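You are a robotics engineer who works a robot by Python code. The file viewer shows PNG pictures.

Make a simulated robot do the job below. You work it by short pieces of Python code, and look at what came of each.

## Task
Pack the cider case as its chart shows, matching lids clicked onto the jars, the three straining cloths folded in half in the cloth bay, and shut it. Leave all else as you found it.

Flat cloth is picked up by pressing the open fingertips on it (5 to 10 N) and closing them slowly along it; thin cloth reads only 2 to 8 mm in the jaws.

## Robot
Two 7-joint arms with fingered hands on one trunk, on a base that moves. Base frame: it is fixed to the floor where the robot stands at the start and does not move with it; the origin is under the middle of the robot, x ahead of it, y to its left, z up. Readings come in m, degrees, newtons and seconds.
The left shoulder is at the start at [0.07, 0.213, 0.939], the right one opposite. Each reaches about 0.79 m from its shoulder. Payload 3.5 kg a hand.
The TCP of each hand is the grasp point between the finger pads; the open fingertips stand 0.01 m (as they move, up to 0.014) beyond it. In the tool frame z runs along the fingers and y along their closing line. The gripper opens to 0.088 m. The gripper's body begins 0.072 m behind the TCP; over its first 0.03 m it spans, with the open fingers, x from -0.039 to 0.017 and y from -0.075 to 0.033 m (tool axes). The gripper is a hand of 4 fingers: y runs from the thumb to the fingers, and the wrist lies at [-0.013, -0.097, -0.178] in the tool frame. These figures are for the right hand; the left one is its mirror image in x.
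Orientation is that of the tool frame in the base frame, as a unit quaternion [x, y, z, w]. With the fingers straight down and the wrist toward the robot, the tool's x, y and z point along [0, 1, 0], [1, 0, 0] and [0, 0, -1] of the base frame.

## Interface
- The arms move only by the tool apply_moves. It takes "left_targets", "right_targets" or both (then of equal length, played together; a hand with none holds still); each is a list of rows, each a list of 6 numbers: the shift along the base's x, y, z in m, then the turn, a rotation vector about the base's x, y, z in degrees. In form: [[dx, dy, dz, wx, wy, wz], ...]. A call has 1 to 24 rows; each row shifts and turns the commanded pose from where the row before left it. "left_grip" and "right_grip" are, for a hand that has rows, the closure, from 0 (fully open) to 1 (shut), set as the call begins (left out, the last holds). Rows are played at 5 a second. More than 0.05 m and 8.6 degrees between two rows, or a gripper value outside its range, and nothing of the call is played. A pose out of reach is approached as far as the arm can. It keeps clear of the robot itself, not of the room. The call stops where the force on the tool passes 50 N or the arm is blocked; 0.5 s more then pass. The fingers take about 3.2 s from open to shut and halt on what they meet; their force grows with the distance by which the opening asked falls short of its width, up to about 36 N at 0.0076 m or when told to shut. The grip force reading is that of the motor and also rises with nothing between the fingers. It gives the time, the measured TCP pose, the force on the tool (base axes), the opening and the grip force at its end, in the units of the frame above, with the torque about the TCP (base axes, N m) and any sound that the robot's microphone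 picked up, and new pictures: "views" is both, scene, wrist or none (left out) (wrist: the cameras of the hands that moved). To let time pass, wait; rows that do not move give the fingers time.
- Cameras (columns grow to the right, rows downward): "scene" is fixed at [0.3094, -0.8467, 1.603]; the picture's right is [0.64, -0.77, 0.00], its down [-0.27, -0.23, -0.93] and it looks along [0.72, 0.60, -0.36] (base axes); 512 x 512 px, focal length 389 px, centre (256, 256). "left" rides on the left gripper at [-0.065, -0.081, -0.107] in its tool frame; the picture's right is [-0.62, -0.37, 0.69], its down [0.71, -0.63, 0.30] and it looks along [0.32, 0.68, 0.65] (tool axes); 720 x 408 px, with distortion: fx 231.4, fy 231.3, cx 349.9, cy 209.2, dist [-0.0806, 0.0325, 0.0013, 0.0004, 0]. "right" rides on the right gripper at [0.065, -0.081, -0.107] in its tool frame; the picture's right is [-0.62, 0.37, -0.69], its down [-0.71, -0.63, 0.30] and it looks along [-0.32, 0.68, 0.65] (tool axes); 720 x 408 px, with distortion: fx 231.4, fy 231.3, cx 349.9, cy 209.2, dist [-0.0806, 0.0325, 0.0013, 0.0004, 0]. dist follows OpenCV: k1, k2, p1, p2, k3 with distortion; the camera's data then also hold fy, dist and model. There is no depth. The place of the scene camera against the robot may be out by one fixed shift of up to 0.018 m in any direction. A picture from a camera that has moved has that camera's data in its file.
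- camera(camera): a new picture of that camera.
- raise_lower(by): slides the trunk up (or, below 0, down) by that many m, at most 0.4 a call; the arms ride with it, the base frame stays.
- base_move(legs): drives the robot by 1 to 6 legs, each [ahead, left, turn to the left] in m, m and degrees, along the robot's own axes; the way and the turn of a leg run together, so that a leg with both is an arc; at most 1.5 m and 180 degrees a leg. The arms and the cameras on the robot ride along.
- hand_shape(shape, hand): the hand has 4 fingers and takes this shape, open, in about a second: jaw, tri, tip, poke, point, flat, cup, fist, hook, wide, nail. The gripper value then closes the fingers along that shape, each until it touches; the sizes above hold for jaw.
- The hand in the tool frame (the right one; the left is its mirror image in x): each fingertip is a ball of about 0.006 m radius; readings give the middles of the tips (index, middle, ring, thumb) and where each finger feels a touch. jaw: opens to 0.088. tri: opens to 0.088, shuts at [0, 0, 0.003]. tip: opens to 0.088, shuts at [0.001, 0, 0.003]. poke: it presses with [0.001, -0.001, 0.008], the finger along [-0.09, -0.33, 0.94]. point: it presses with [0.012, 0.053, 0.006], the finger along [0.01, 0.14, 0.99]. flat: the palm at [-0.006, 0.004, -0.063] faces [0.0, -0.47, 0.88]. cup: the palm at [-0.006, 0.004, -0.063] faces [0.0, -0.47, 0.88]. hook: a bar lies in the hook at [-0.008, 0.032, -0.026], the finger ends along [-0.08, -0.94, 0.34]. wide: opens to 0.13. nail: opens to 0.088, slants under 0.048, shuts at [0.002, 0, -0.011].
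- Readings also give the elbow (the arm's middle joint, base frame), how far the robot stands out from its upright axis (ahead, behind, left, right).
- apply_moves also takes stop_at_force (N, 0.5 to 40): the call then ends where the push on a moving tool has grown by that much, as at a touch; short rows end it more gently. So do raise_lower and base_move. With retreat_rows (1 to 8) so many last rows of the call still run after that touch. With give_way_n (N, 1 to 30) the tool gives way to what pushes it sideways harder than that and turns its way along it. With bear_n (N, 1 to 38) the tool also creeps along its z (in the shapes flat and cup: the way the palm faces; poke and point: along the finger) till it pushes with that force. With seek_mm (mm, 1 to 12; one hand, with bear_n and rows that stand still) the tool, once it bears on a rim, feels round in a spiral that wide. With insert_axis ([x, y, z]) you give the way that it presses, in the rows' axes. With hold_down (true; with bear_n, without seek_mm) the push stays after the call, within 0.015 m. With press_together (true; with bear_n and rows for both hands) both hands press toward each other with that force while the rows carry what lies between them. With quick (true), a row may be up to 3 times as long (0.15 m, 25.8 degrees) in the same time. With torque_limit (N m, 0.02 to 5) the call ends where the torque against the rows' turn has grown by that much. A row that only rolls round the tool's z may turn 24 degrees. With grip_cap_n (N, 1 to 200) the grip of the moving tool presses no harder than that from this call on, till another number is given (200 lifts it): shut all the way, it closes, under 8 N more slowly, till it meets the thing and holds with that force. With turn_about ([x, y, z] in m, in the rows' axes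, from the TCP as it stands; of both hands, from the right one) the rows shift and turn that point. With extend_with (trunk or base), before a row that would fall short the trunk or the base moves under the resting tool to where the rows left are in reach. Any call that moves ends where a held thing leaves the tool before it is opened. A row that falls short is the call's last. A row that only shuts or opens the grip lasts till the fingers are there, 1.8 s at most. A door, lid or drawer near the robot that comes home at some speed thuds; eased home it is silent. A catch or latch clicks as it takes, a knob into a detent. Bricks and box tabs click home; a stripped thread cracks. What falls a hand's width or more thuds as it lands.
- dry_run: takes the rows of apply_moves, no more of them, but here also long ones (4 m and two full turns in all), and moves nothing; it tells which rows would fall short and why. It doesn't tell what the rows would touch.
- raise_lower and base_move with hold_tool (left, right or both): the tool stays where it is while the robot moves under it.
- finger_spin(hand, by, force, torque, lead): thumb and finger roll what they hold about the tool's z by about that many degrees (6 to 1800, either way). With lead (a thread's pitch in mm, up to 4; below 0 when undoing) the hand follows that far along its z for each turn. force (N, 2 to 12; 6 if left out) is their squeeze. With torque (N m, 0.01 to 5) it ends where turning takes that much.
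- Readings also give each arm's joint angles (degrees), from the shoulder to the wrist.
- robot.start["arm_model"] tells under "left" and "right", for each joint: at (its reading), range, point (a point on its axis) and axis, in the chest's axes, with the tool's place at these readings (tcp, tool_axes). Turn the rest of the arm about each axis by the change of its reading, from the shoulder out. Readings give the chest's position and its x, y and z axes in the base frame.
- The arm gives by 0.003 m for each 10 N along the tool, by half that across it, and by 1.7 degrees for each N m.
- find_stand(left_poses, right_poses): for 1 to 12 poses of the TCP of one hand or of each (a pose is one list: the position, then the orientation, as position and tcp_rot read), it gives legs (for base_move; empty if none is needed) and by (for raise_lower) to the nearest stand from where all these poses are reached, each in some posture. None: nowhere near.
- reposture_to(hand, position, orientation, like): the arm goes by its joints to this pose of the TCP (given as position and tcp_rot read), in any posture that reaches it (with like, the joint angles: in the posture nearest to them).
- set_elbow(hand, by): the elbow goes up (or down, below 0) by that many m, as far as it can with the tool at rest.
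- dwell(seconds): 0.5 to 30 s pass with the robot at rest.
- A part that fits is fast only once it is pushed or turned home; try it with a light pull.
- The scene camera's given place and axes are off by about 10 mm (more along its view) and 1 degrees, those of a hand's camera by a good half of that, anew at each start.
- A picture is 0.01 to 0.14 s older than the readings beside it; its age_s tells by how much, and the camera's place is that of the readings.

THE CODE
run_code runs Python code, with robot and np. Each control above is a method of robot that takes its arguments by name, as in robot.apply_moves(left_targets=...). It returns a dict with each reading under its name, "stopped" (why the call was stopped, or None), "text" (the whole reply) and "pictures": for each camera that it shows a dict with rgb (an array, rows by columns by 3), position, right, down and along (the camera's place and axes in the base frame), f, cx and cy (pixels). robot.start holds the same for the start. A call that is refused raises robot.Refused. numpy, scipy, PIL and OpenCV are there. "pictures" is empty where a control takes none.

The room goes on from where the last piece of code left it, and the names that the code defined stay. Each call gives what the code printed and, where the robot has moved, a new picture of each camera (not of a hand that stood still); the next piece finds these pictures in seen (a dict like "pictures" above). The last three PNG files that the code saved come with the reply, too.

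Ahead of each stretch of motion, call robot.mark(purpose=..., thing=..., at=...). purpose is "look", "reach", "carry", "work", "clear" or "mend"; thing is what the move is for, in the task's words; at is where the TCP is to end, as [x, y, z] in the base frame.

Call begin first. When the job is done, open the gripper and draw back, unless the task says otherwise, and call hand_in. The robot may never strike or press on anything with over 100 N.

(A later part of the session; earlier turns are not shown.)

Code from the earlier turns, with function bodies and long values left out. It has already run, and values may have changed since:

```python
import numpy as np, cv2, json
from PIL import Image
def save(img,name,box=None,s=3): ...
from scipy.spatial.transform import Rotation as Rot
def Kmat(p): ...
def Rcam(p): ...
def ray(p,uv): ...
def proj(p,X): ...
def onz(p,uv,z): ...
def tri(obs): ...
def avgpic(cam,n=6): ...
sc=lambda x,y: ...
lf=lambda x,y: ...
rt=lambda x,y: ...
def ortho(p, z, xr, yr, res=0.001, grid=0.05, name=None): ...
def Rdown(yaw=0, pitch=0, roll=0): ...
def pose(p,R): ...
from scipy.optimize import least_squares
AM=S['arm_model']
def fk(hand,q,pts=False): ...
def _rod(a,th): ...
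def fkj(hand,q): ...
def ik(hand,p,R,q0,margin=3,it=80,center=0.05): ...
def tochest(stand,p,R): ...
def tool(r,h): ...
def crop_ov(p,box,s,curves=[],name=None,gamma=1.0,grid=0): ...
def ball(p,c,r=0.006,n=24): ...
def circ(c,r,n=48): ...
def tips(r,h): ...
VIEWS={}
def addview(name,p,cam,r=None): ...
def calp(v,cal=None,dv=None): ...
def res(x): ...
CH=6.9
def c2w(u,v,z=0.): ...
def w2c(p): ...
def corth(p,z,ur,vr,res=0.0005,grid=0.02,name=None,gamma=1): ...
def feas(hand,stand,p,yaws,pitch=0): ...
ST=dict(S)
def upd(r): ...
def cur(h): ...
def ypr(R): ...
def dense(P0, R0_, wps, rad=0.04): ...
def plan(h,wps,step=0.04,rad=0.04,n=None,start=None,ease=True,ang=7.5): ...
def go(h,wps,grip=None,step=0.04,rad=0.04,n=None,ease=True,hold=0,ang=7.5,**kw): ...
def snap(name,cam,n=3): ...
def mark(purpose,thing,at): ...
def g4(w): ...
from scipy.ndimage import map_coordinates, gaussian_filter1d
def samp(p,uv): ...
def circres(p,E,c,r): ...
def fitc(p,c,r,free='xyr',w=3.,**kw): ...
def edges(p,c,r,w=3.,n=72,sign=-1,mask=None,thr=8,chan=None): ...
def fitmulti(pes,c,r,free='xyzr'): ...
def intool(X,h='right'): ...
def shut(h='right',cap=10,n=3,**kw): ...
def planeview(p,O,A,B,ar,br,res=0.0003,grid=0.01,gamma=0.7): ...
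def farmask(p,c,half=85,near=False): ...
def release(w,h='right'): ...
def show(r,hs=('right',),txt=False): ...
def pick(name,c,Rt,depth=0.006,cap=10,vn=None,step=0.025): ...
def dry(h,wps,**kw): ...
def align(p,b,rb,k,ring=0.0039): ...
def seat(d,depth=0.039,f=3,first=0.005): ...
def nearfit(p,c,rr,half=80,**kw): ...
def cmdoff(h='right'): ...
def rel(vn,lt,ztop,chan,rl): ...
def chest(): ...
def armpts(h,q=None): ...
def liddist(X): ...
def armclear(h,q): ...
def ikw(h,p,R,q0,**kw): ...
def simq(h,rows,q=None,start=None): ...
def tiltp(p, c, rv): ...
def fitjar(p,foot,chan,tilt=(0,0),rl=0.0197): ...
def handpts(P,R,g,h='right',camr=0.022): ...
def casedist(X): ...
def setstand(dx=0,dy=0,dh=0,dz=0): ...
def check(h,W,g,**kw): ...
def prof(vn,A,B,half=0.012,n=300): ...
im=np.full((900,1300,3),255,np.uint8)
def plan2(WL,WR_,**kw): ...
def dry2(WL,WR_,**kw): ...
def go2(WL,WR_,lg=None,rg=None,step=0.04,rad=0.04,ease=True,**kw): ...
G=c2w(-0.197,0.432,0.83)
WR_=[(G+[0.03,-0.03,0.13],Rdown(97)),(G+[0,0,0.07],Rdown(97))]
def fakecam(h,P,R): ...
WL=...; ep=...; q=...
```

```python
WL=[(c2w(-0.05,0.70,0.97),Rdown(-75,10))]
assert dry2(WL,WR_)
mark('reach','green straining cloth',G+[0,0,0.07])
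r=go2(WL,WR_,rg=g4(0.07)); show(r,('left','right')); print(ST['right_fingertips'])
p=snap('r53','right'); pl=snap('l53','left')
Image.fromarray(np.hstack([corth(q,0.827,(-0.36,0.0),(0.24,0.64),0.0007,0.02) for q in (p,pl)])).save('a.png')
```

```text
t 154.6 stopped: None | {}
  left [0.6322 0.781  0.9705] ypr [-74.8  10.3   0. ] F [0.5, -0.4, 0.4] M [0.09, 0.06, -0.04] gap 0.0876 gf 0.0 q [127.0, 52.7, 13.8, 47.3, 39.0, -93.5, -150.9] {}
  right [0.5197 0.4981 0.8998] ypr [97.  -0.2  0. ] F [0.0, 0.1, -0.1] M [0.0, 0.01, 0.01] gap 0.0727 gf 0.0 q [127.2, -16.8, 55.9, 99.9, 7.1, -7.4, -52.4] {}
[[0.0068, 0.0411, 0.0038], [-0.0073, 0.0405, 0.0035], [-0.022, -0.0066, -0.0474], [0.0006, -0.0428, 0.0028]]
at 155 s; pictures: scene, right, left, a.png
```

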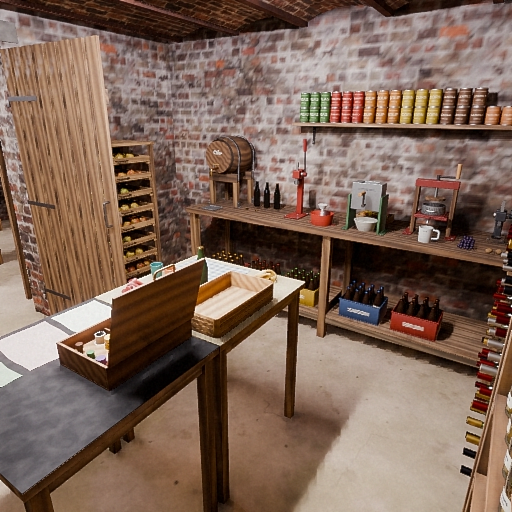

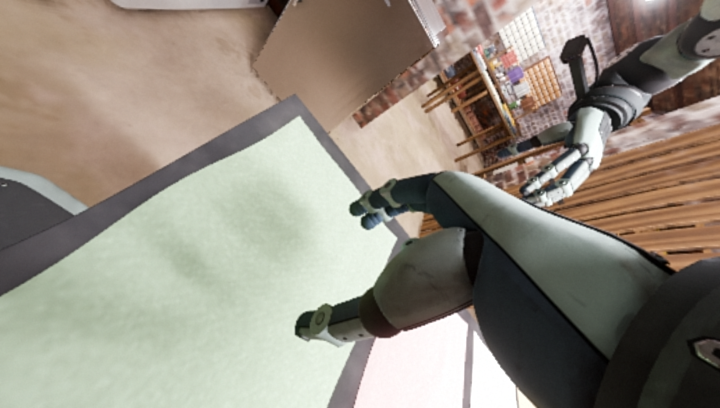

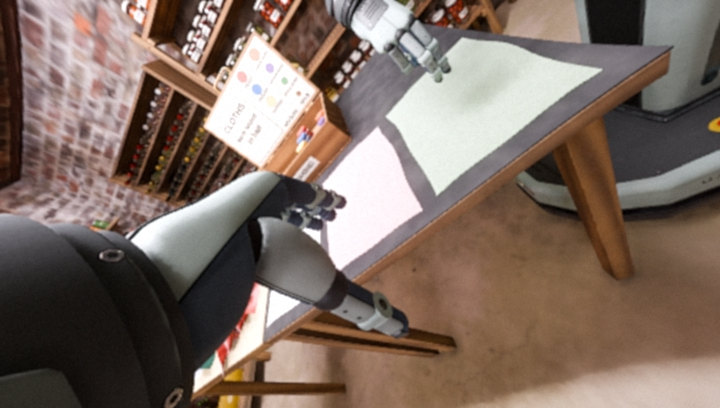

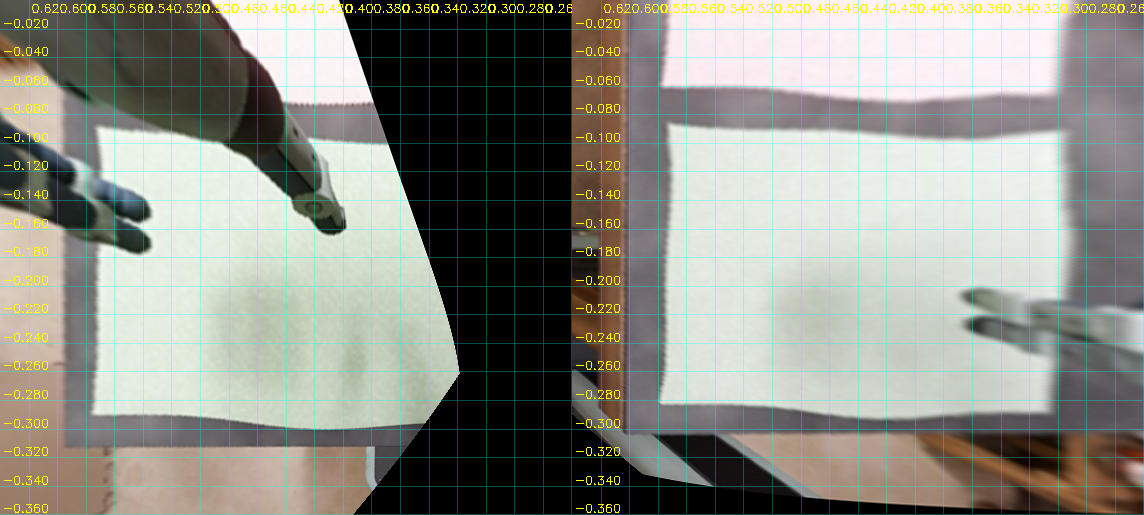

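```python
Rt=Rdown(96.9); G=c2w(-0.196,0.435,0.836)
mark('reach','green straining cloth',G)
r=go('right',[(G+[0,0,0.009],Rt)],step=0.025)
r=go('right',[(G-[0,0,0.008],Rt)],step=0.004,ease=False,stop_at_force=4); show(r)
mark('work','green straining cloth',cur('right')[0])
r=upd(robot.apply_moves(right_targets=[[0.]*6]*3,bear_n=7)); show(r)
r=upd(robot.apply_moves(right_targets=[[0.]*6]*16,right_grip=1.0,bear_n=7,grip_cap_n=25)); show(r); print(ST['right_fingertips'])
p=snap('r54','right'); pl=snap('l54','left')
crop_ov(pl,(370,0,630,210),4,[],'a.png',1.6,20)
crop_ov(p,(0,50,480,408),2.5,[],'b.png',1.4,20);
```

```text
t 157.5 stopped: stopped in row 5 (right hand): the force on the tool changed by as much as was asked; the commanded pose now lies on the row's line, as far along as the tool got | {}
  right [0.5212 0.5025 0.8338] ypr [96.9  0.3 -0.2] F [0.2, -1.5, 2.0] M [-0.03, -0.01, -0.01] gap 0.0657 gf 9.5 q [110.1, -16.2, 57.6, 95.8, 15.9, 0.0, -64.3] {}
t 158.6 stopped: None | {}
  right [0.5204 0.5026 0.833 ] ypr [96.8  0.2 -0.2] F [0.3, 0.3, 6.1] M [-0.08, 0.01, -0.02] gap 0.0472 gf 0.7 q [110.0, -16.3, 57.5, 95.6, 15.9, -0.1, -64.2] {'right_mean force': [0.47, -0.19, 4.81]}
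t 162.2 stopped: None | {}
  right [0.5214 0.5039 0.833 ] ypr [96.8  0.7 -0. ] F [1.2, 2.3, 7.9] M [0.12, 0.05, -0.03] gap 0.0027 gf 24.7 q [109.8, -16.2, 57.4, 95.5, 15.5, 0.2, -64.4] {'right_mean force': [0.67, 2.99, 6.88]}
[[0.008, 0.0094, 0.0027], [-0.006, 0.006, 0.0016], [-0.0223, -0.0042, -0.0545], [0.0026, 0.0019, -0.0008]]
at 162 s; pictures: scene, right, a.png, b.png
```

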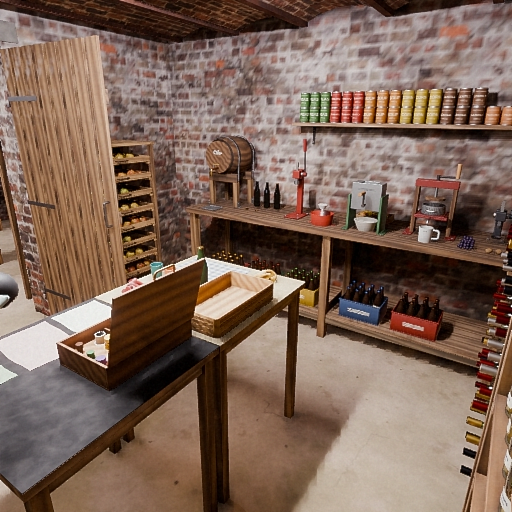

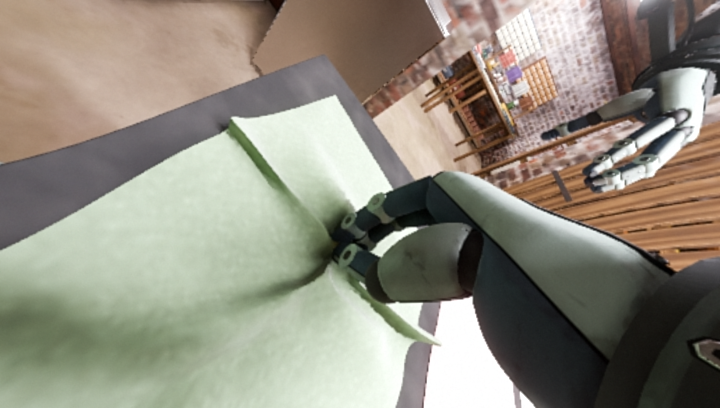

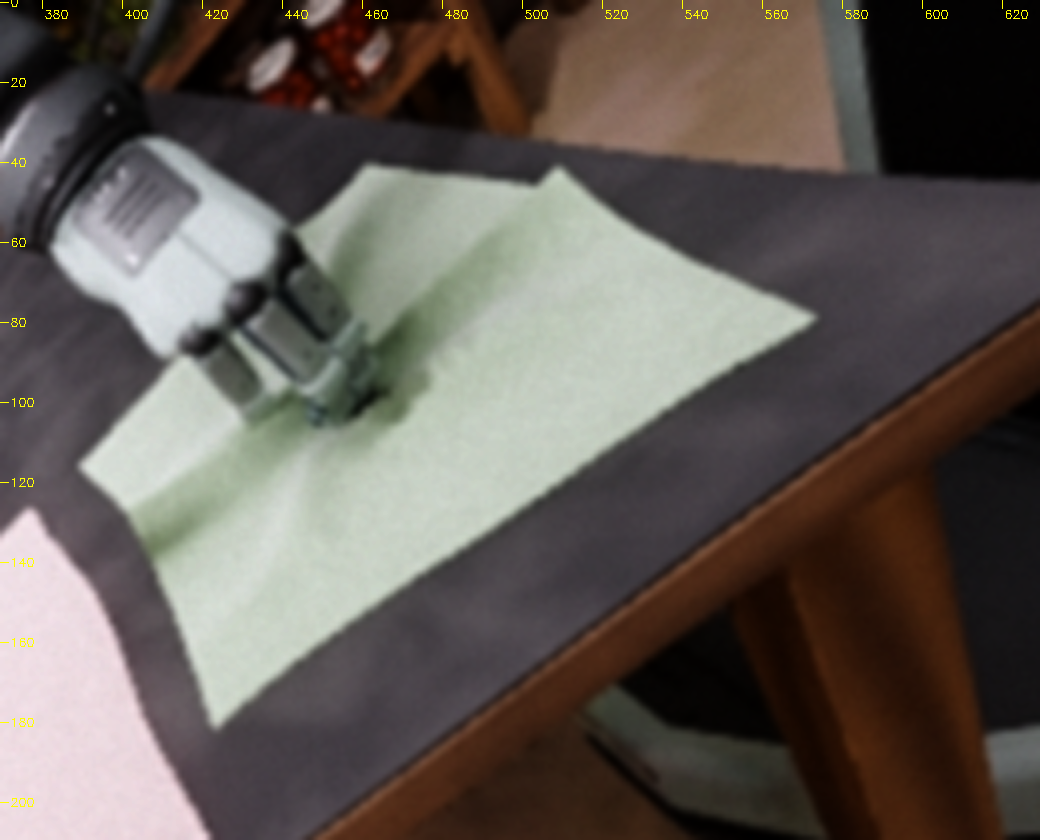

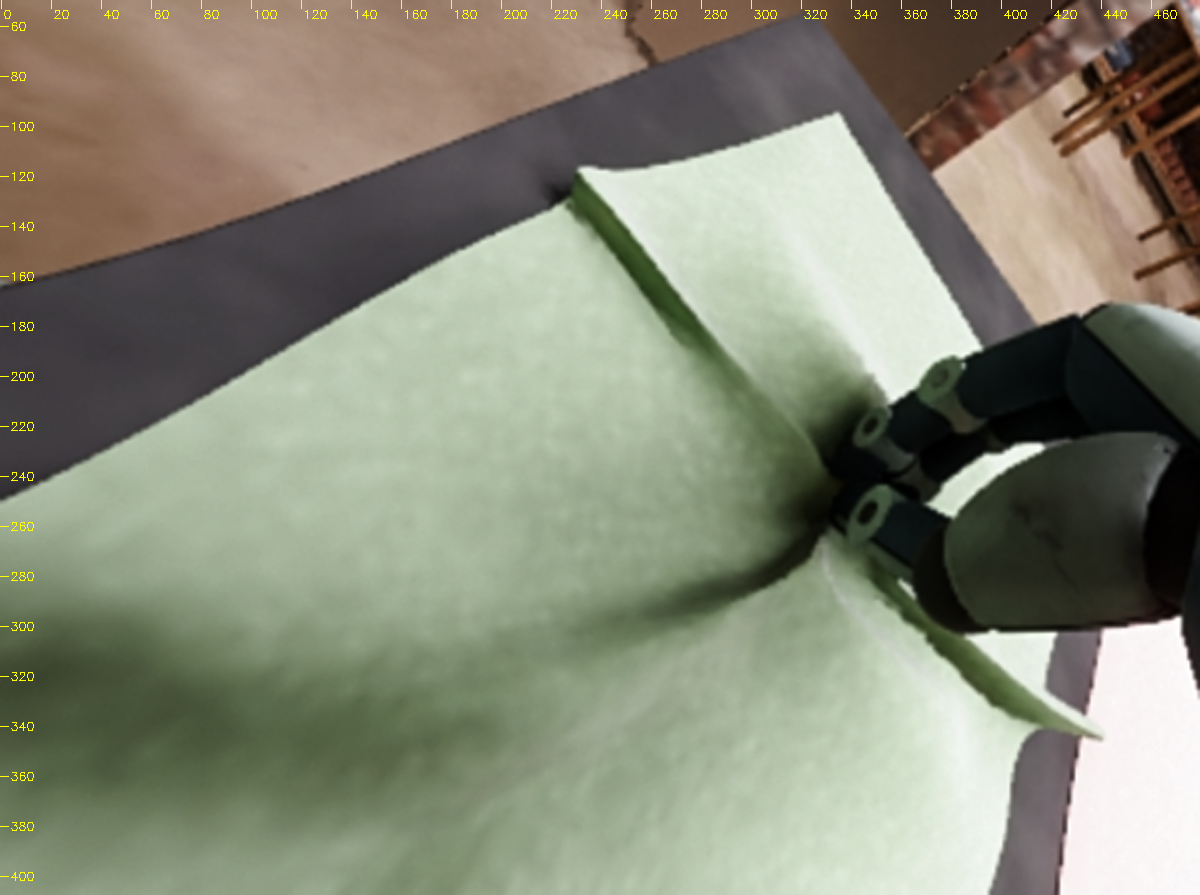

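```python
co=cmdoff(); print(co); P,R=cur('right')
mark('carry','green straining cloth',P+[0,0,0.035])
r=go('right',[(P+[0,0,0.035]-co,None)],step=0.008); show(r); print(ST['right_fingertips'])
p=snap('r55','right'); pl=snap('l55','left')
crop_ov(pl,(370,0,630,210),4,[],'a.png',1.6,20)
crop_ov(p,(0,50,480,408),2.5,[],'b.png',1.4,20);
```

```text
[-0.0007 -0.0018 -0.004 ]
t 163.8 stopped: None | {}
  right [0.5218 0.5039 0.8682] ypr [96.8  0.2 -0.2] F [0.0, -0.1, -0.2] M [0.03, 0.0, 0.01] gap 0.002 gf 24.7 q [115.0, -14.8, 60.9, 97.3, 17.5, -2.9, -61.4] {}
[[0.0092, 0.0094, 0.0023], [-0.006, 0.006, 0.0016], [-0.0223, -0.0042, -0.0545], [0.0026, 0.0019, -0.0008]]
at 164 s; pictures: scene, right, a.png, b.png
```

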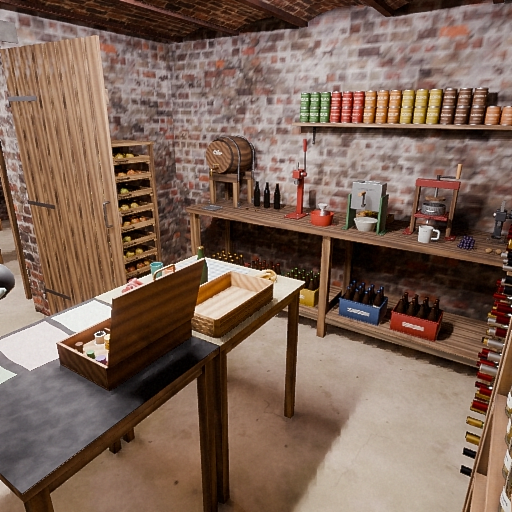

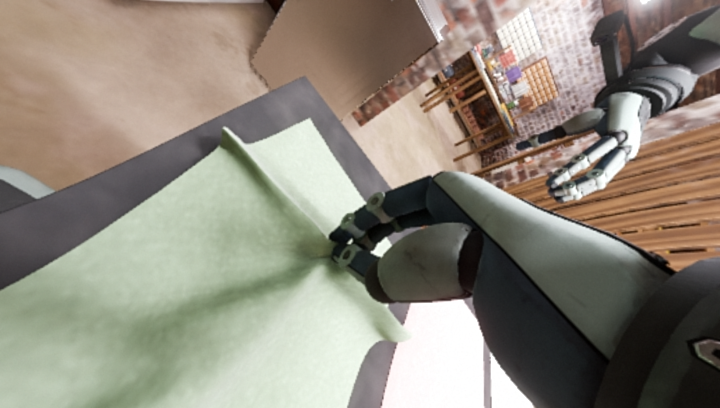

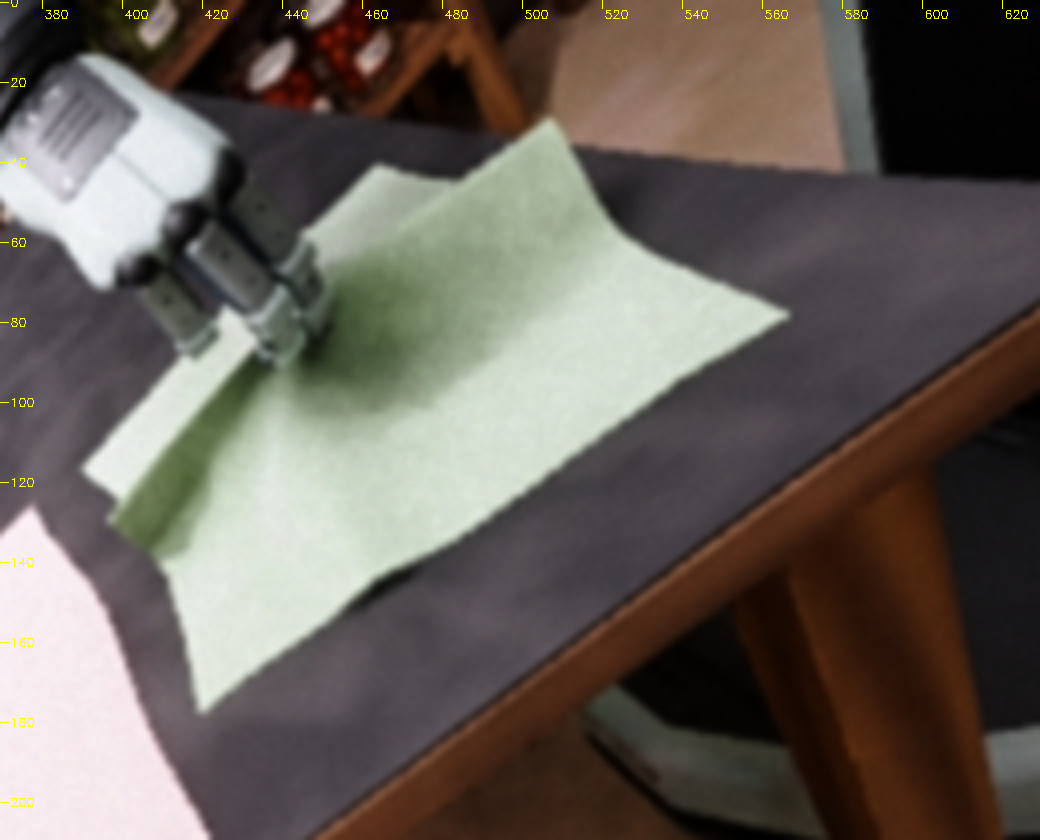

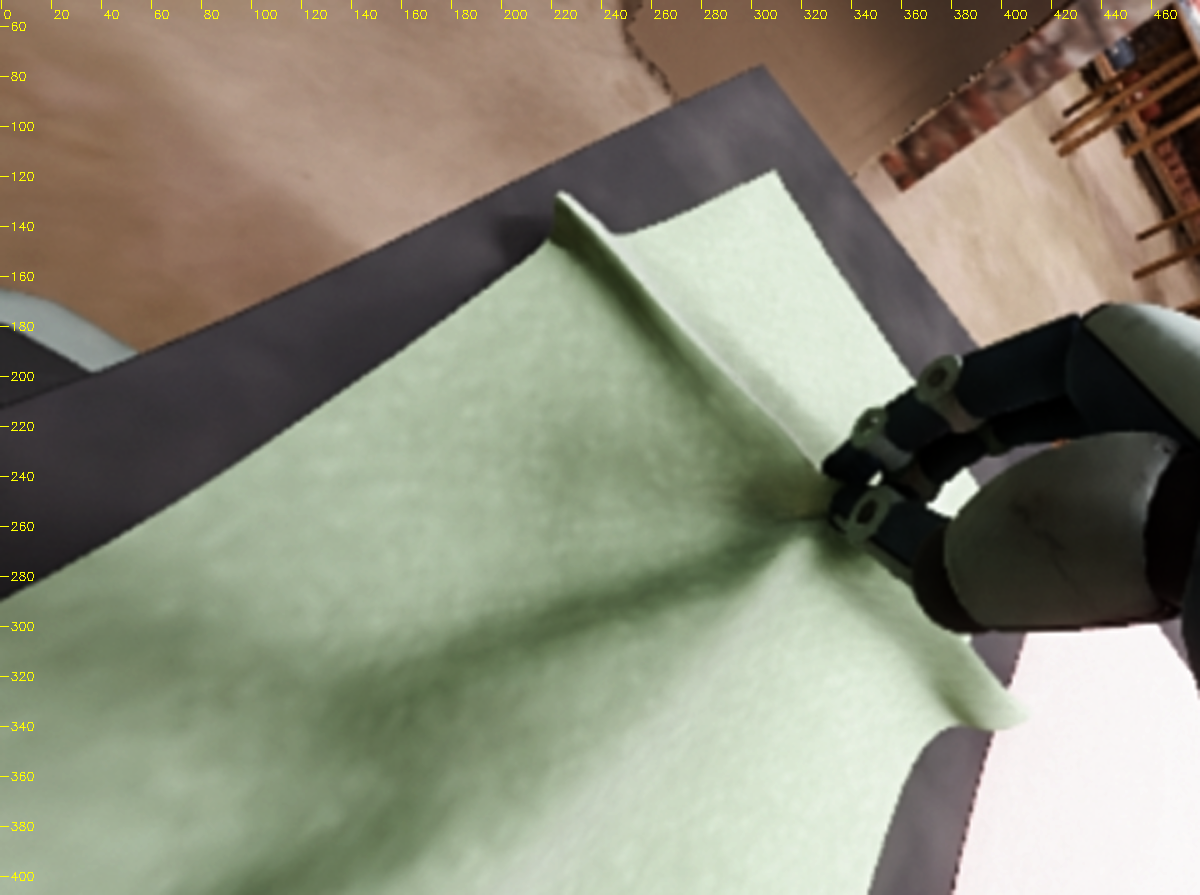

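```python
p=calp('r55'); pl=calp('l55')
# local correction of the left view against the right one, from table features
def fixleft(pl,pairs):
    def mk(x):
        q=dict(pl); q['position']=pl['position']+x[:3]; q['right'],q['down'],q['along']=(Rot.from_rotvec(x[3:]).as_matrix()@Rcam(pl)).T; return q
    s_=least_squares(lambda x:np.concatenate([(proj(mk(x),X)[0]-uv) for X,uv in pairs]+[x[:3]/0.004,x[3:]/0.012]),np.zeros(6),x_scale=0.01); print(s_.x,np.round(s_.fun,1)); return mk(s_.x)
crop_ov(calp('l53'),(330,0,700,220),3.5,[],'a.png',1.6,20)
print('near end',w2c(tri([(p,(223,126)),(pl,(507,30))])[0]),'far end',w2c(tri([(p,(411,335)),(pl,(397,130))])[0]),'corner',w2c(tri([(p,(309,118)),(pl,(567,78))])[0]),'TCP',w2c(cur('right')[0]))
for nm,uv in [('nL',(567,78)),('fL',(420,178)),('fR',(390,117)),('nR',(464,41))]: print(nm,w2c(onz(pl,uv,0.826)))
pl3=calp('l53')
for nm,uv in [('nL',(602,70)),('fL',(436,196)),('fR',(386,117)),('nR',(462,38))]: print('flat',nm,w2c(onz(pl3,uv,0.826)))
```

```text
near end [-0.2923  0.4481  0.8554] far end [-0.0999  0.437   0.8608] corner [-0.2725  0.5555  0.8238] TCP [-0.1941  0.4374  0.8682]
nL [-0.2686  0.5579  0.826 ]
fL [-0.0805  0.5247  0.826 ]
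fR [-0.0987  0.3155  0.826 ]
nR [-0.2831  0.3226  0.826 ]
flat nL [-0.282   0.5787  0.826 ]
flat fL [-0.0854  0.5726  0.826 ]
flat fR [-0.0921  0.3018  0.826 ]
flat nR [-0.2873  0.3088  0.826 ]
at 164 s; pictures: a.png
```

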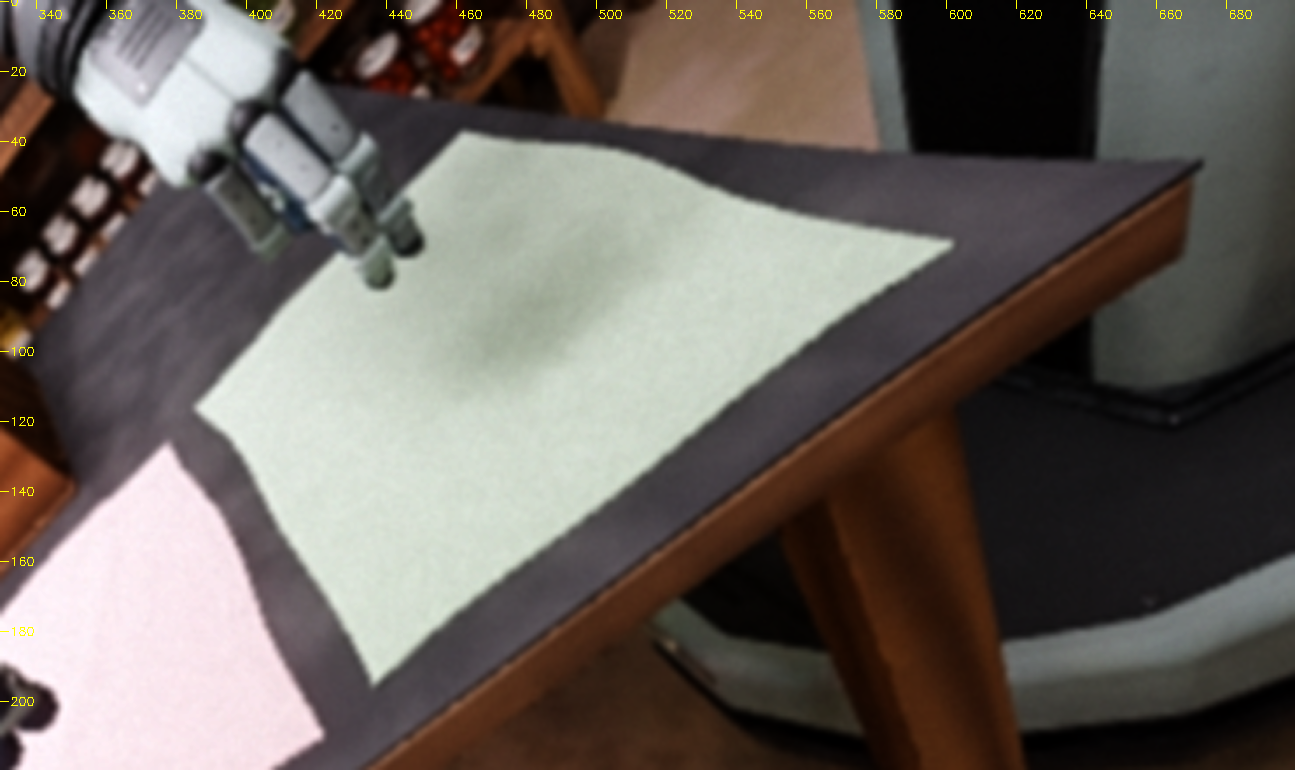

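```python
P,R=cur('right')
mark('carry','green straining cloth',np.r_[P[:2],1.0])
W=[(np.r_[P[:2],1.0],None)]; assert dry('right',W,step=0.015)
r=go('right',W,step=0.015); show(r)
p=snap('r56','right'); pl=snap('l56','left'); s=snap('s56','scene')
crop_ov(pl,(330,0,590,160),4,[],'a.png',1.4,20)
crop_ov(p,(100,100,480,408),3,[],'b.png',1.0,20);
```

```text
t 166.2 stopped: None | {}
  right [0.5217 0.5042 0.9996] ypr [96.8  0.   0.1] F [0.1, 0.1, -0.3] M [0.01, 0.02, 0.02] gap 0.002 gf 24.5 q [129.6, -8.5, 73.0, 97.0, 24.0, -18.5, -54.3] {}
at 168 s; pictures: scene, right, a.png, b.png
```

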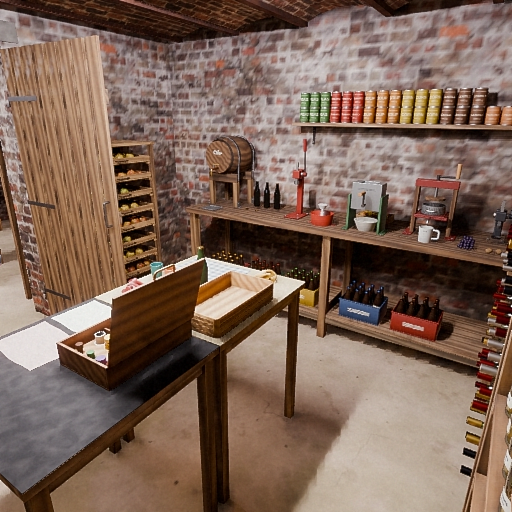

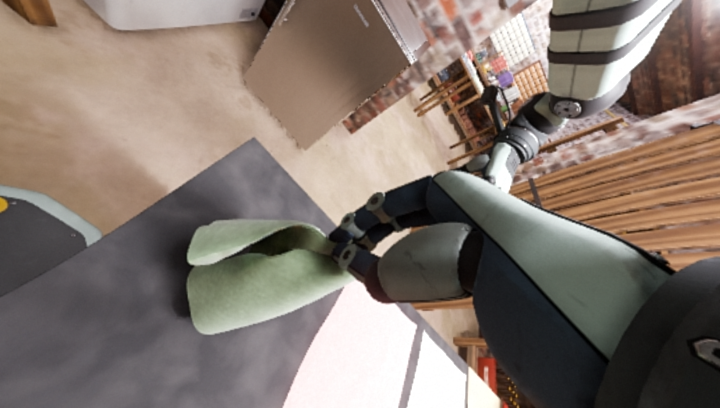

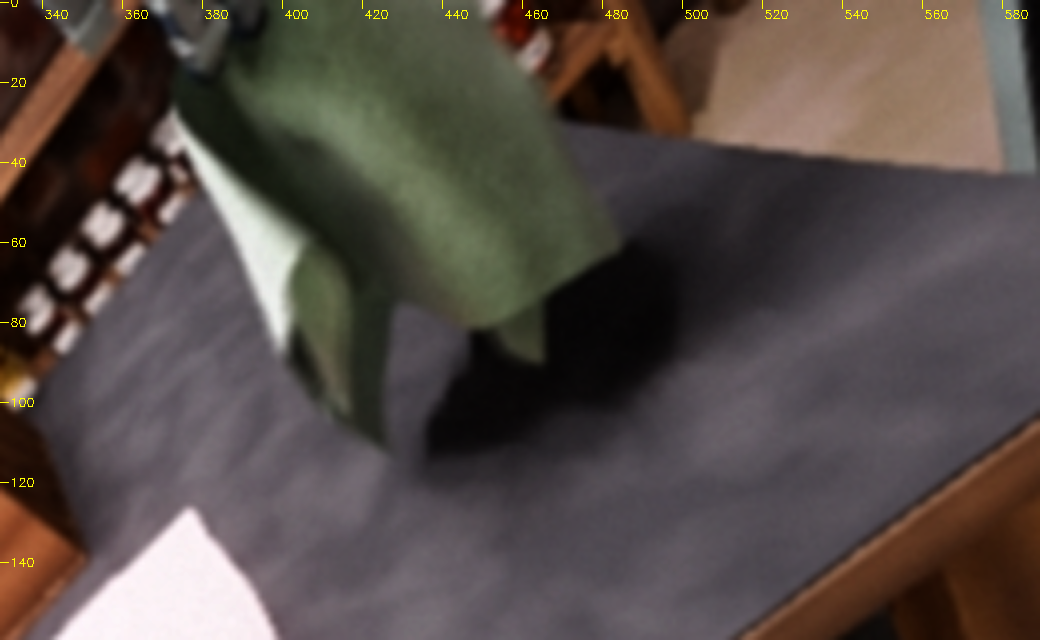

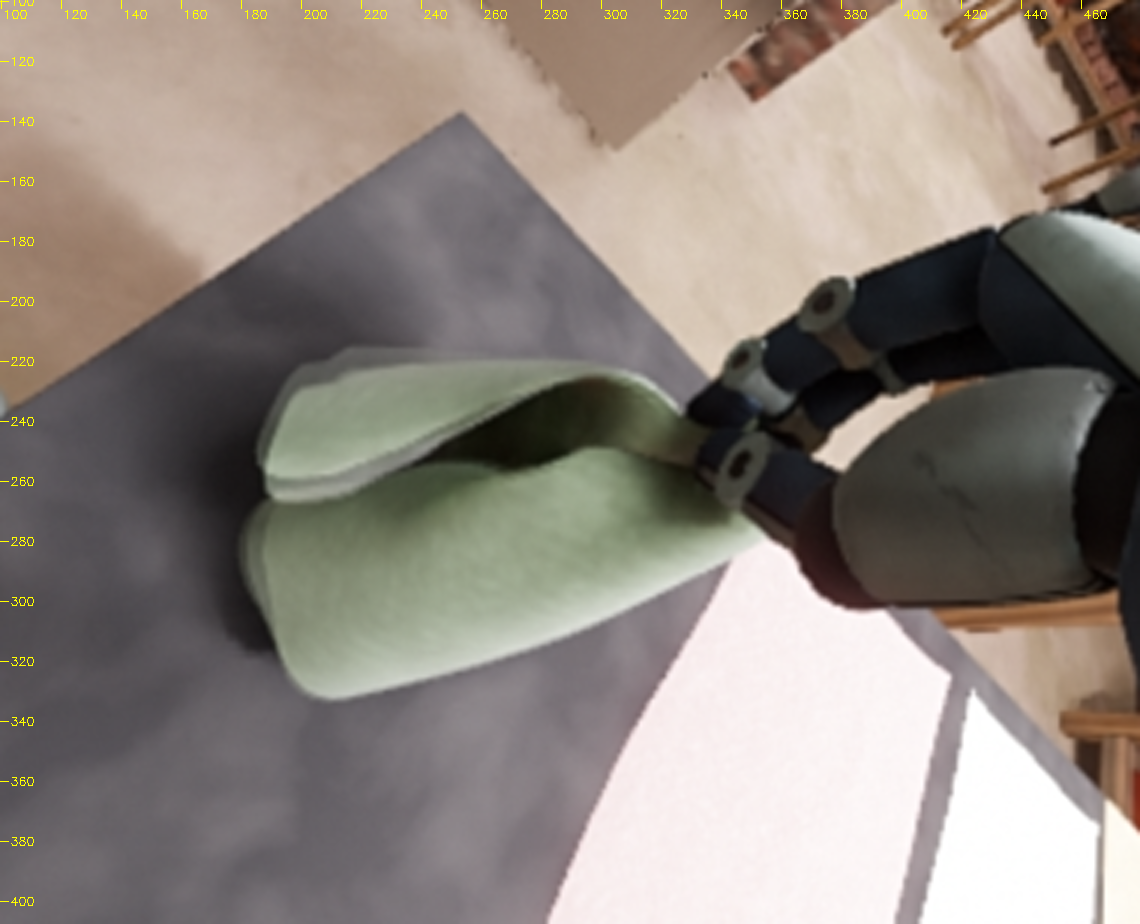

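```python
p=calp('r56'); p3=calp('r53'); pl3=calp('l53')
for nm,uv in [('box',(245,78)),('box',(303,149)),('box',(335,120)),('bin',(120,30)),('bin',(255,22)),('bin',(85,0)),('leg',(55,25)),('wall',(349,133))]: print(nm,w2c(onz(p,uv,0.0)))
for z in (0.12,0.2,0.25):
  print(z,'base',[np.round(w2c(onz(pl3,uv,z))[:2]-w2c(ST['chest position'])[:2],3).tolist() for uv in [(517,180),(535,198),(560,208),(650,207),(718,185)]],'column',[np.round(w2c(onz(pl3,uv,z))[:2]-w2c(ST['chest position'])[:2],3).tolist() for uv in [(641,108),(665,112),(700,100)]])
print('leg foot',[w2c(onz(pl3,uv,0)) for uv in [(602,270),(618,280),(634,275),(440,354),(456,347),(346,388)]])
Image.fromarray(np.hstack([corth(q,0.0,(-1.6,1.0),(0.2,2.4),0.004,0.2) for q in (p,calp('l43'),calp('s56'))])).save('a.png')
```

```text
box [-0.7861  1.5569  0.    ]
box [-0.2399  1.5352  0.    ]
box [-0.2449  2.0531  0.    ]
bin [-1.1328  1.1441  0.    ]
bin [-1.1202  2.0197  0.    ]
bin [-1.2418  1.1294  0.    ]
leg [-1.1467  0.9586  0.    ]
wall [-0.0883  2.1008  0.    ]
0.12 base [[0.259, -0.087], [0.265, 0.024], [0.237, 0.107], [0.102, 0.229], [0.004, 0.24]] column [[-0.123, -0.046], [-0.126, 0.007], [-0.167, 0.027]]
0.2 base [[0.269, -0.031], [0.275, 0.07], [0.25, 0.146], [0.126, 0.257], [0.036, 0.267]] column [[-0.08, 0.006], [-0.082, 0.055], [-0.12, 0.072]]
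0.25 base [[0.276, 0.003], [0.281, 0.099], [0.258, 0.17], [0.141, 0.275], [0.057, 0.285]] column [[-0.053, 0.038], [-0.055, 0.084], [-0.091, 0.101]]
leg foot [array([-0.2357,  0.5171,  0.    ]), array([-0.2431,  0.5561,  0.    ]), array([-0.2794,  0.5577,  0.    ]), array([0.4225, 0.5551, 0.    ]), array([0.3406, 0.5542, 0.    ]), array([1.0501, 0.5381, 0.    ])]
at 168 s; pictures: a.png
```

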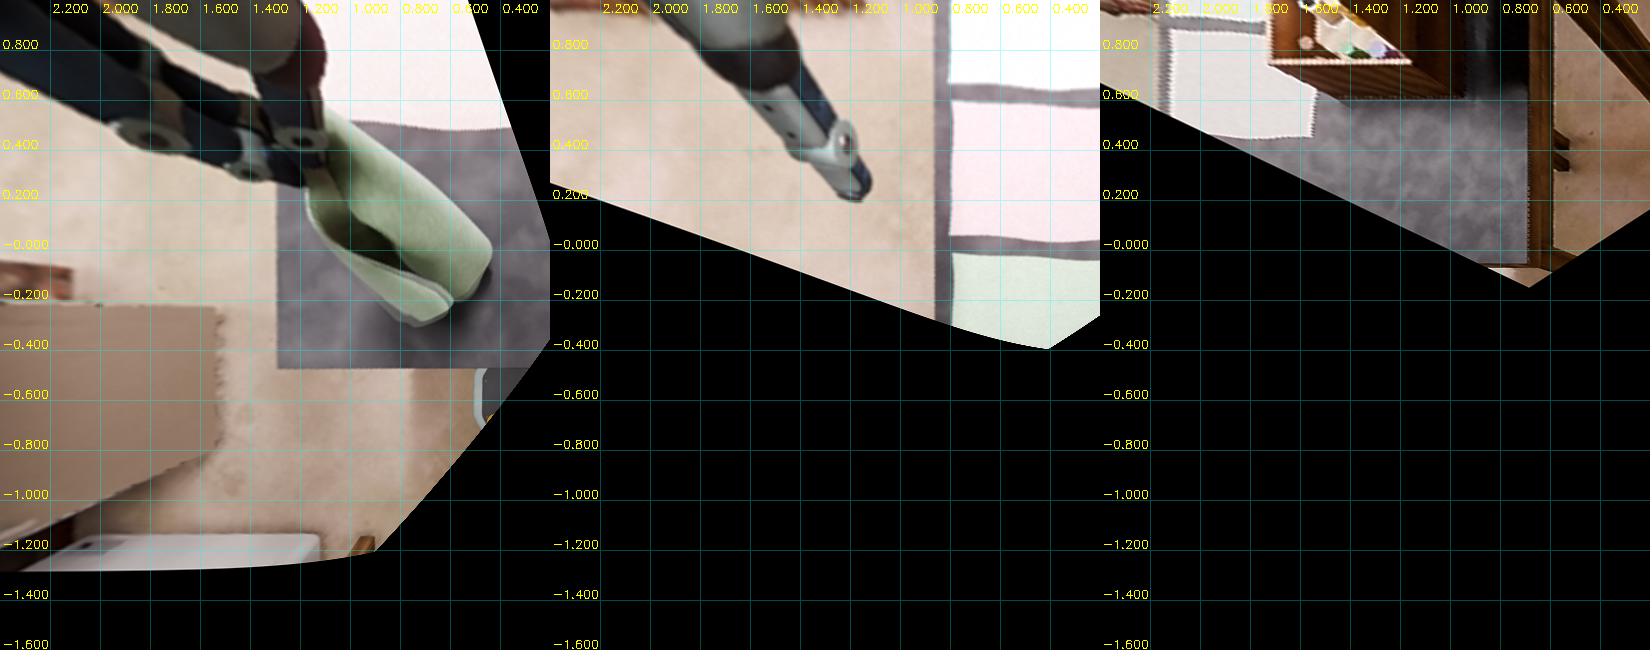

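```python
def vstand(u,v,hrel,z):
    ST['chest position']=c2w(u,v,z).tolist(); ST['chest axes']=Rot.from_euler('z',CH+hrel,degrees=True).as_matrix().T.tolist()
def Rc(yaw=0,pitch=0,roll=0): return Rdown(CH+yaw,pitch,roll)
SEEDS=([110,15,40,90,40,10,-10],[115,40,15,100,0,10,-60],[100,0,40,70,50,0,30],[110,20,-10,80,-30,0,-60])
def solve(h,P,R):
    best=None; rg=np.array(AM[h]['range'])
    for q0 in SEEDS:
        c,A=chest(); q,ep,er,js=ik(h,A.T@(P-c),A.T@R,q0,margin=1,it=36)
        sc_=ep*1000+er-0.02*min(np.minimum(q-rg[:,0],rg[:,1]-q).min(),30)
        if best is None or sc_<best[0]: best=(sc_,q,ep,er)
    return best[1:]
def handgap(PL,RL,PR,RR,g=0.01):
    a,ra=handpts(PL,RL,g,'left'); b,rb=handpts(PR,RR,g,'right'); return (np.linalg.norm(a[:,None]-b[None],axis=2)-ra[:,None]-rb[None]).min()
def baydist(X):
    out=[]
    boxes=[((0,0.37),(0,0.009),0.905),((0,0.37),(0.237,0.246),0.905),((0.362,0.37),(0,0.246),0.905),((0.171,0.177),(0,0.246),0.881),((0.11,0.152),(0.02,0.226),0.896)]
    for x_ in X:
        u,v,z=w2c(x_); out.append(min(np.linalg.norm([max(0,b[0][0]-u,u-b[0][1]),max(0,b[1][0]-v,v-b[1][1]),max(0,z-b[2])]) for b in boxes))
    return np.array(out)
def pair(PL,RL,PR,RR,tag=''):
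    o=[]
    for h,P_,R_ in (('left',PL,RL),('right',PR,RR)):
        q,ep,er=solve(h,P_,R_); X,rr=handpts(P_,R_,0.01,h)
        o.append('%s %s e%.3f/%.0f lid %.3f/%.3f wall %.3f'%(h[0],np.round(q).astype(int).tolist(),ep,er,armclear(h,q).min(),(liddist(X)-rr).min(),(baydist(X)-rr).min()))
    print(tag,*o,'gap %.3f'%handgap(PL,RL,PR,RR),sep=' | ')
ST_save=dict(ST)
D=0.13
for st in [(0.03,0.74,-45,1.15),(0.03,0.74,-60,1.15),(0.03,0.74,-35,1.15)]:
    vstand(*st); print('stand',st)
    for u,z,pit in [(0.335,0.99,20),(0.215,0.855,10)]:
        for yl,yr in [(-35,5),(-45,0),(-25,15)]:
            pair(c2w(u,0.123+D/2,z),Rc(yl,pit),c2w(u,0.123-D/2,z),Rc(yr,pit),(u,yl,yr))
for st in [(0.03,0.88,-90,1.2),(0.03,0.84,-90,1.25)]:
    vstand(*st); print('pick',st)
    for yl,yr in [(-110,-70),(-125,-85)]:
        pair(c2w(0.03+D/2,0.432,0.835),Rc(yl),c2w(0.03-D/2,0.432,0.835),Rc(yr),(yl,yr))
ST.update(ST_save)
```

```text
stand (0.03, 0.74, -45, 1.15)
(0.335, -35, 5) | l [71, -22, 116, 53, 11, 86, -98] e0.004/1 lid 0.306/0.184 wall 0.079 | r [101, 32, 34, 37, -25, -49, -58] e0.000/0 lid 0.088/0.044 wall 0.079 | gap 0.044
(0.335, -45, 0) | l [87, -22, 106, 45, 58, 62, -52] e0.000/0 lid 0.314/0.181 wall 0.078 | r [107, 34, 32, 48, -19, -40, -60] e0.000/0 lid 0.097/0.054 wall 0.079 | gap 0.057
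(0.335, -25, 15) | l [71, -22, 113, 54, 1, 93, -99] e0.021/3 lid 0.312/0.186 wall 0.079 | r [92, 26, 56, 17, 0, -70, -86] e0.005/0 lid 0.073/0.019 wall 0.079 | gap 0.042
(0.215, -35, 5) | l [53, -22, 103, 61, -8, 84, -102] e0.046/6 lid 0.309/0.155 wall 0.006 | r [98, 43, 24, 52, -23, -42, -73] e0.000/0 lid 0.056/0.013 wall 0.005 | gap 0.034
(0.215, -45, 0) | l [56, -22, 106, 58, 13, 79, -91] e0.035/3 lid 0.302/0.152 wall 0.004 | r [102, 40, 14, 56, -30, -34, -64] e0.000/0 lid 0.064/0.020 wall 0.005 | gap 0.047
(0.215, -25, 15) | l [55, -22, 104, 61, 7, 90, -82] e0.058/9 lid 0.313/0.155 wall 0.005 | r [89, 40, 34, 37, -24, -58, -78] e0.000/0 lid 0.043/-0.005 wall 0.005 | gap 0.032
stand (0.03, 0.74, -60, 1.15)
(0.335, -35, 5) | l [114, -22, 48, 58, 72, 10, 15] e0.000/0 lid 0.302/0.184 wall 0.079 | r [88, 2, 56, 4, 0, -65, -78] e0.029/1 lid 0.115/0.044 wall 0.079 | gap 0.044
(0.335, -45, 0) | l [116, -13, 53, 70, 66, 18, 9] e0.000/0 lid 0.314/0.181 wall 0.078 | r [88, 2, 55, 4, 0, -61, -75] e0.019/1 lid 0.114/0.054 wall 0.079 | gap 0.057
(0.335, -25, 15) | l [106, -22, 60, 45, 83, 20, 10] e0.008/3 lid 0.297/0.186 wall 0.079 | r [90, 5, 58, 9, 0, -70, -85] e0.048/3 lid 0.117/0.019 wall 0.079 | gap 0.042
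(0.215, -35, 5) | l [63, -20, 116, 46, 41, 88, -57] e0.000/0 lid 0.258/0.155 wall 0.006 | r [79, 11, 50, 7, 0, -65, -89] e0.004/0 lid 0.061/0.013 wall 0.005 | gap 0.034
(0.215, -45, 0) | l [78, -22, 94, 41, 69, 59, -24] e0.000/0 lid 0.267/0.152 wall 0.004 | r [85, 18, 41, 26, -11, -51, -75] e0.000/0 lid 0.064/0.020 wall 0.005 | gap 0.047
(0.215, -25, 15) | l [59, -22, 112, 46, 4, 95, -83] e0.004/1 lid 0.251/0.155 wall 0.005 | r [79, 12, 50, 8, 0, -72, -95] e0.023/1 lid 0.066/-0.005 wall 0.005 | gap 0.032
stand (0.03, 0.74, -35, 1.15)
(0.335, -35, 5) | l [69, -22, 112, 62, 17, 82, -91] e0.050/5 lid 0.352/0.184 wall 0.079 | r [115, 47, 19, 56, -26, -41, -61] e0.000/0 lid 0.088/0.044 wall 0.079 | gap 0.044
(0.335, -45, 0) | l [66, -22, 114, 62, 8, 74, -109] e0.033/4 lid 0.347/0.181 wall 0.078 | r [120, 48, 16, 62, -22, -34, -61] e0.000/0 lid 0.097/0.054 wall 0.079 | gap 0.057
(0.335, -25, 15) | l [67, -22, 109, 64, 3, 88, -98] e0.063/8 lid 0.357/0.186 wall 0.079 | r [102, 46, 35, 38, -27, -59, -65] e0.000/0 lid 0.068/0.019 wall 0.079 | gap 0.042
(0.215, -35, 5) | l [50, -22, 98, 67, -8, 80, -104] e0.089/9 lid 0.351/0.155 wall 0.006 | r [110, 56, 9, 63, -28, -38, -74] e0.000/0 lid 0.056/0.013 wall 0.005 | gap 0.034
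(0.215, -45, 0) | l [54, -22, 101, 65, 14, 76, -91] e0.085/5 lid 0.346/0.152 wall 0.004 | r [114, 54, 3, 67, -29, -31, -70] e0.000/0 lid 0.064/0.020 wall 0.005 | gap 0.047
(0.215, -25, 15) | l [53, -22, 98, 68, 6, 84, -83] e0.095/13 lid 0.354/0.155 wall 0.005 | r [100, 54, 16, 50, -35, -50, -74] e0.000/0 lid 0.043/-0.005 wall 0.005 | gap 0.032
pick (0.03, 0.88, -90, 1.2)
(-110, -70) | l [100, 21, 45, 115, 31, 40, -30] e0.000/0 lid 0.492/0.379 wall 0.131 | r [100, 21, 46, 115, 31, 40, -30] e0.000/0 lid 0.497/0.382 wall 0.140 | gap 0.019
(-125, -85) | l [107, 18, 31, 114, 9, 30, -48] e0.000/0 lid 0.482/0.376 wall 0.129 | r [100, 11, 47, 113, 49, 42, 1] e0.000/0 lid 0.502/0.388 wall 0.142 | gap 0.023
pick (0.03, 0.84, -90, 1.25)
(-110, -70) | l [90, 21, 43, 115, 25, 50, -35] e0.000/0 lid 0.492/0.379 wall 0.131 | r [90, 21, 44, 115, 25, 50, -35] e0.000/0 lid 0.497/0.382 wall 0.140 | gap 0.019
(-125, -85) | l [93, 24, 37, 114, 7, 40, -59] e0.000/0 lid 0.482/0.376 wall 0.129 | r [92, 8, 44, 113, 49, 51, 5] e0.000/0 lid 0.502/0.388 wall 0.142 | gap 0.023
at 168 s; pictures: none, as the robot has not moved
```

```python
for st in [(-0.39,0.238,0,1.15),(-0.39,0.238,-15,1.15),(-0.42,0.238,-12,1.12)]:
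    vstand(*st); print('stand',st)
    for u,z,pit in [(0.335,0.99,25),(0.215,0.855,10)]:
        for yl,yr in [(-35,0),(-45,-5)]:
            pair(c2w(u,0.123+D/2,z),Rc(yl,pit),c2w(u,0.123-D/2,z),Rc(yr,pit),(u,yl,yr))
for st,uc in [((-0.55,0.238,0,1.25),-0.197),((-0.55,0.238,25,1.25),-0.197),((-0.45,0.238,0,1.2),0.03),((-0.45,0.238,25,1.2),0.03),((-0.39,0.238,10,1.12),0.256)]:
    vstand(*st); print('pick',st,uc)
    for yl,yr in [(45,85),(55,95)]:
        pair(c2w(uc-D/2,0.432,0.835),Rc(yl),c2w(uc+D/2,0.432,0.835),Rc(yr),(yl,yr))
ST.update(ST_save)
```

```text
stand (-0.39, 0.238, 0, 1.15)
(0.335, -35, 0) | l [103, 2, 51, 51, 8, -3, -53] e0.000/0 lid 0.304/0.185 wall 0.078 | r [114, 23, 44, 76, 24, 22, -35] e0.000/0 lid 0.072/0.051 wall 0.078 | gap 0.038
(0.335, -45, -5) | l [100, 2, 47, 43, -1, -17, -56] e0.000/0 lid 0.317/0.184 wall 0.077 | r [116, 17, 38, 75, 27, 22, -24] e0.000/0 lid 0.094/0.058 wall 0.078 | gap 0.051
(0.215, -35, 0) | l [99, 7, 53, 76, 19, 13, -52] e0.000/0 lid 0.258/0.155 wall 0.006 | r [114, 21, 29, 96, 22, 27, -20] e0.000/0 lid 0.053/0.020 wall 0.005 | gap 0.027
(0.215, -45, -5) | l [99, 7, 49, 74, 11, 3, -59] e0.000/0 lid 0.267/0.152 wall 0.004 | r [108, 25, 41, 95, 34, 31, -20] e0.000/0 lid 0.042/0.018 wall 0.005 | gap 0.040
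stand (-0.39, 0.238, -15, 1.15)
(0.335, -35, 0) | l [114, 26, 41, 76, 6, 9, -50] e0.000/0 lid 0.304/0.185 wall 0.078 | r [103, -1, 53, 49, 24, 11, -43] e0.000/0 lid 0.073/0.051 wall 0.078 | gap 0.038
(0.335, -45, -5) | l [115, 22, 29, 71, -9, -2, -48] e0.000/0 lid 0.317/0.184 wall 0.077 | r [103, -3, 54, 48, 29, 14, -39] e0.000/0 lid 0.086/0.058 wall 0.078 | gap 0.051
(0.215, -35, 0) | l [107, 25, 41, 95, 15, 22, -46] e0.000/0 lid 0.258/0.155 wall 0.006 | r [100, 9, 52, 78, 29, 22, -36] e0.000/0 lid 0.045/0.020 wall 0.005 | gap 0.027
(0.215, -45, -5) | l [107, 27, 39, 92, 7, 13, -56] e0.000/0 lid 0.267/0.152 wall 0.004 | r [100, 7, 53, 77, 34, 24, -30] e0.000/0 lid 0.055/0.018 wall 0.005 | gap 0.040
stand (-0.42, 0.238, -12, 1.12)
(0.335, -35, 0) | l [113, 15, 35, 61, 2, -2, -42] e0.000/0 lid 0.304/0.185 wall 0.078 | r [104, -4, 48, 38, 24, 1, -40] e0.000/0 lid 0.088/0.051 wall 0.078 | gap 0.038
(0.335, -45, -5) | l [112, 12, 23, 53, -15, -13, -37] e0.000/0 lid 0.317/0.184 wall 0.077 | r [104, -6, 47, 35, 28, 3, -36] e0.000/0 lid 0.103/0.058 wall 0.078 | gap 0.051
(0.215, -35, 0) | l [108, 21, 44, 85, 18, 13, -46] e0.000/0 lid 0.258/0.155 wall 0.006 | r [106, 8, 45, 74, 28, 14, -30] e0.000/0 lid 0.059/0.020 wall 0.005 | gap 0.027
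(0.215, -45, -5) | l [113, 14, 27, 83, -1, 4, -45] e0.000/0 lid 0.267/0.152 wall 0.004 | r [103, 8, 51, 73, 35, 18, -29] e0.000/0 lid 0.065/0.018 wall 0.005 | gap 0.040
pick (-0.55, 0.238, 0, 1.25) -0.197
(45, 85) | l [90, -18, 24, 131, 76, 33, 109] e0.000/0 lid 0.469/0.406 wall 0.267 | r [82, -14, 51, 64, 16, -7, -86] e0.000/0 lid 0.286/0.326 wall 0.141 | gap 0.031
(55, 95) | l [91, -16, 27, 128, 74, 25, 111] e0.000/0 lid 0.468/0.393 wall 0.249 | r [83, -17, 46, 59, 12, -18, -90] e0.000/0 lid 0.297/0.322 wall 0.131 | gap 0.023
pick (-0.55, 0.238, 25, 1.25) -0.197
(45, 85) | l [92, -21, 39, 114, 76, 33, 73] e0.000/0 lid 0.489/0.406 wall 0.267 | r [96, 9, 32, 94, -2, 11, -69] e0.000/0 lid 0.289/0.326 wall 0.141 | gap 0.031
(55, 95) | l [92, -22, 41, 111, 79, 26, 79] e0.000/0 lid 0.474/0.393 wall 0.249 | r [94, 12, 36, 90, 0, 2, -81] e0.000/0 lid 0.272/0.322 wall 0.131 | gap 0.023
pick (-0.45, 0.238, 0, 1.2) 0.03
(45, 85) | l [108, -1, 29, 119, 62, 24, 69] e0.000/0 lid 0.383/0.309 wall 0.079 | r [83, -22, 34, 32, 1, -38, -72] e0.024/2 lid 0.243/0.303 wall 0.091 | gap 0.031
(55, 95) | l [108, -3, 30, 115, 64, 15, 76] e0.000/0 lid 0.368/0.306 wall 0.071 | r [80, -22, 48, 25, 18, -45, -99] e0.034/1 lid 0.247/0.305 wall 0.081 | gap 0.023
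pick (-0.45, 0.238, 25, 1.2) 0.03
(45, 85) | l [100, -14, 48, 94, 68, 22, 41] e0.000/0 lid 0.396/0.309 wall 0.079 | r [97, 13, 34, 72, 1, -14, -72] e0.000/0 lid 0.231/0.303 wall 0.091 | gap 0.031
(55, 95) | l [100, -19, 46, 89, 71, 14, 49] e0.000/0 lid 0.376/0.306 wall 0.071 | r [97, 11, 30, 66, -6, -24, -76] e0.000/0 lid 0.240/0.305 wall 0.081 | gap 0.023
pick (-0.39, 0.238, 10, 1.12) 0.256
(45, 85) | l [107, -7, 41, 68, 61, 1, 22] e0.000/0 lid 0.375/0.305 wall 0.066 | r [83, -15, 37, 6, 0, -58, -70] e0.085/6 lid 0.218/0.303 wall 0.091 | gap 0.031
(55, 95) | l [105, -13, 37, 61, 64, -7, 29] e0.000/0 lid 0.354/0.304 wall 0.066 | r [91, -8, 40, 24, 0, -54, -79] e0.100/7 lid 0.200/0.305 wall 0.081 | gap 0.023
at 168 s; pictures: none, as the robot has not moved
```

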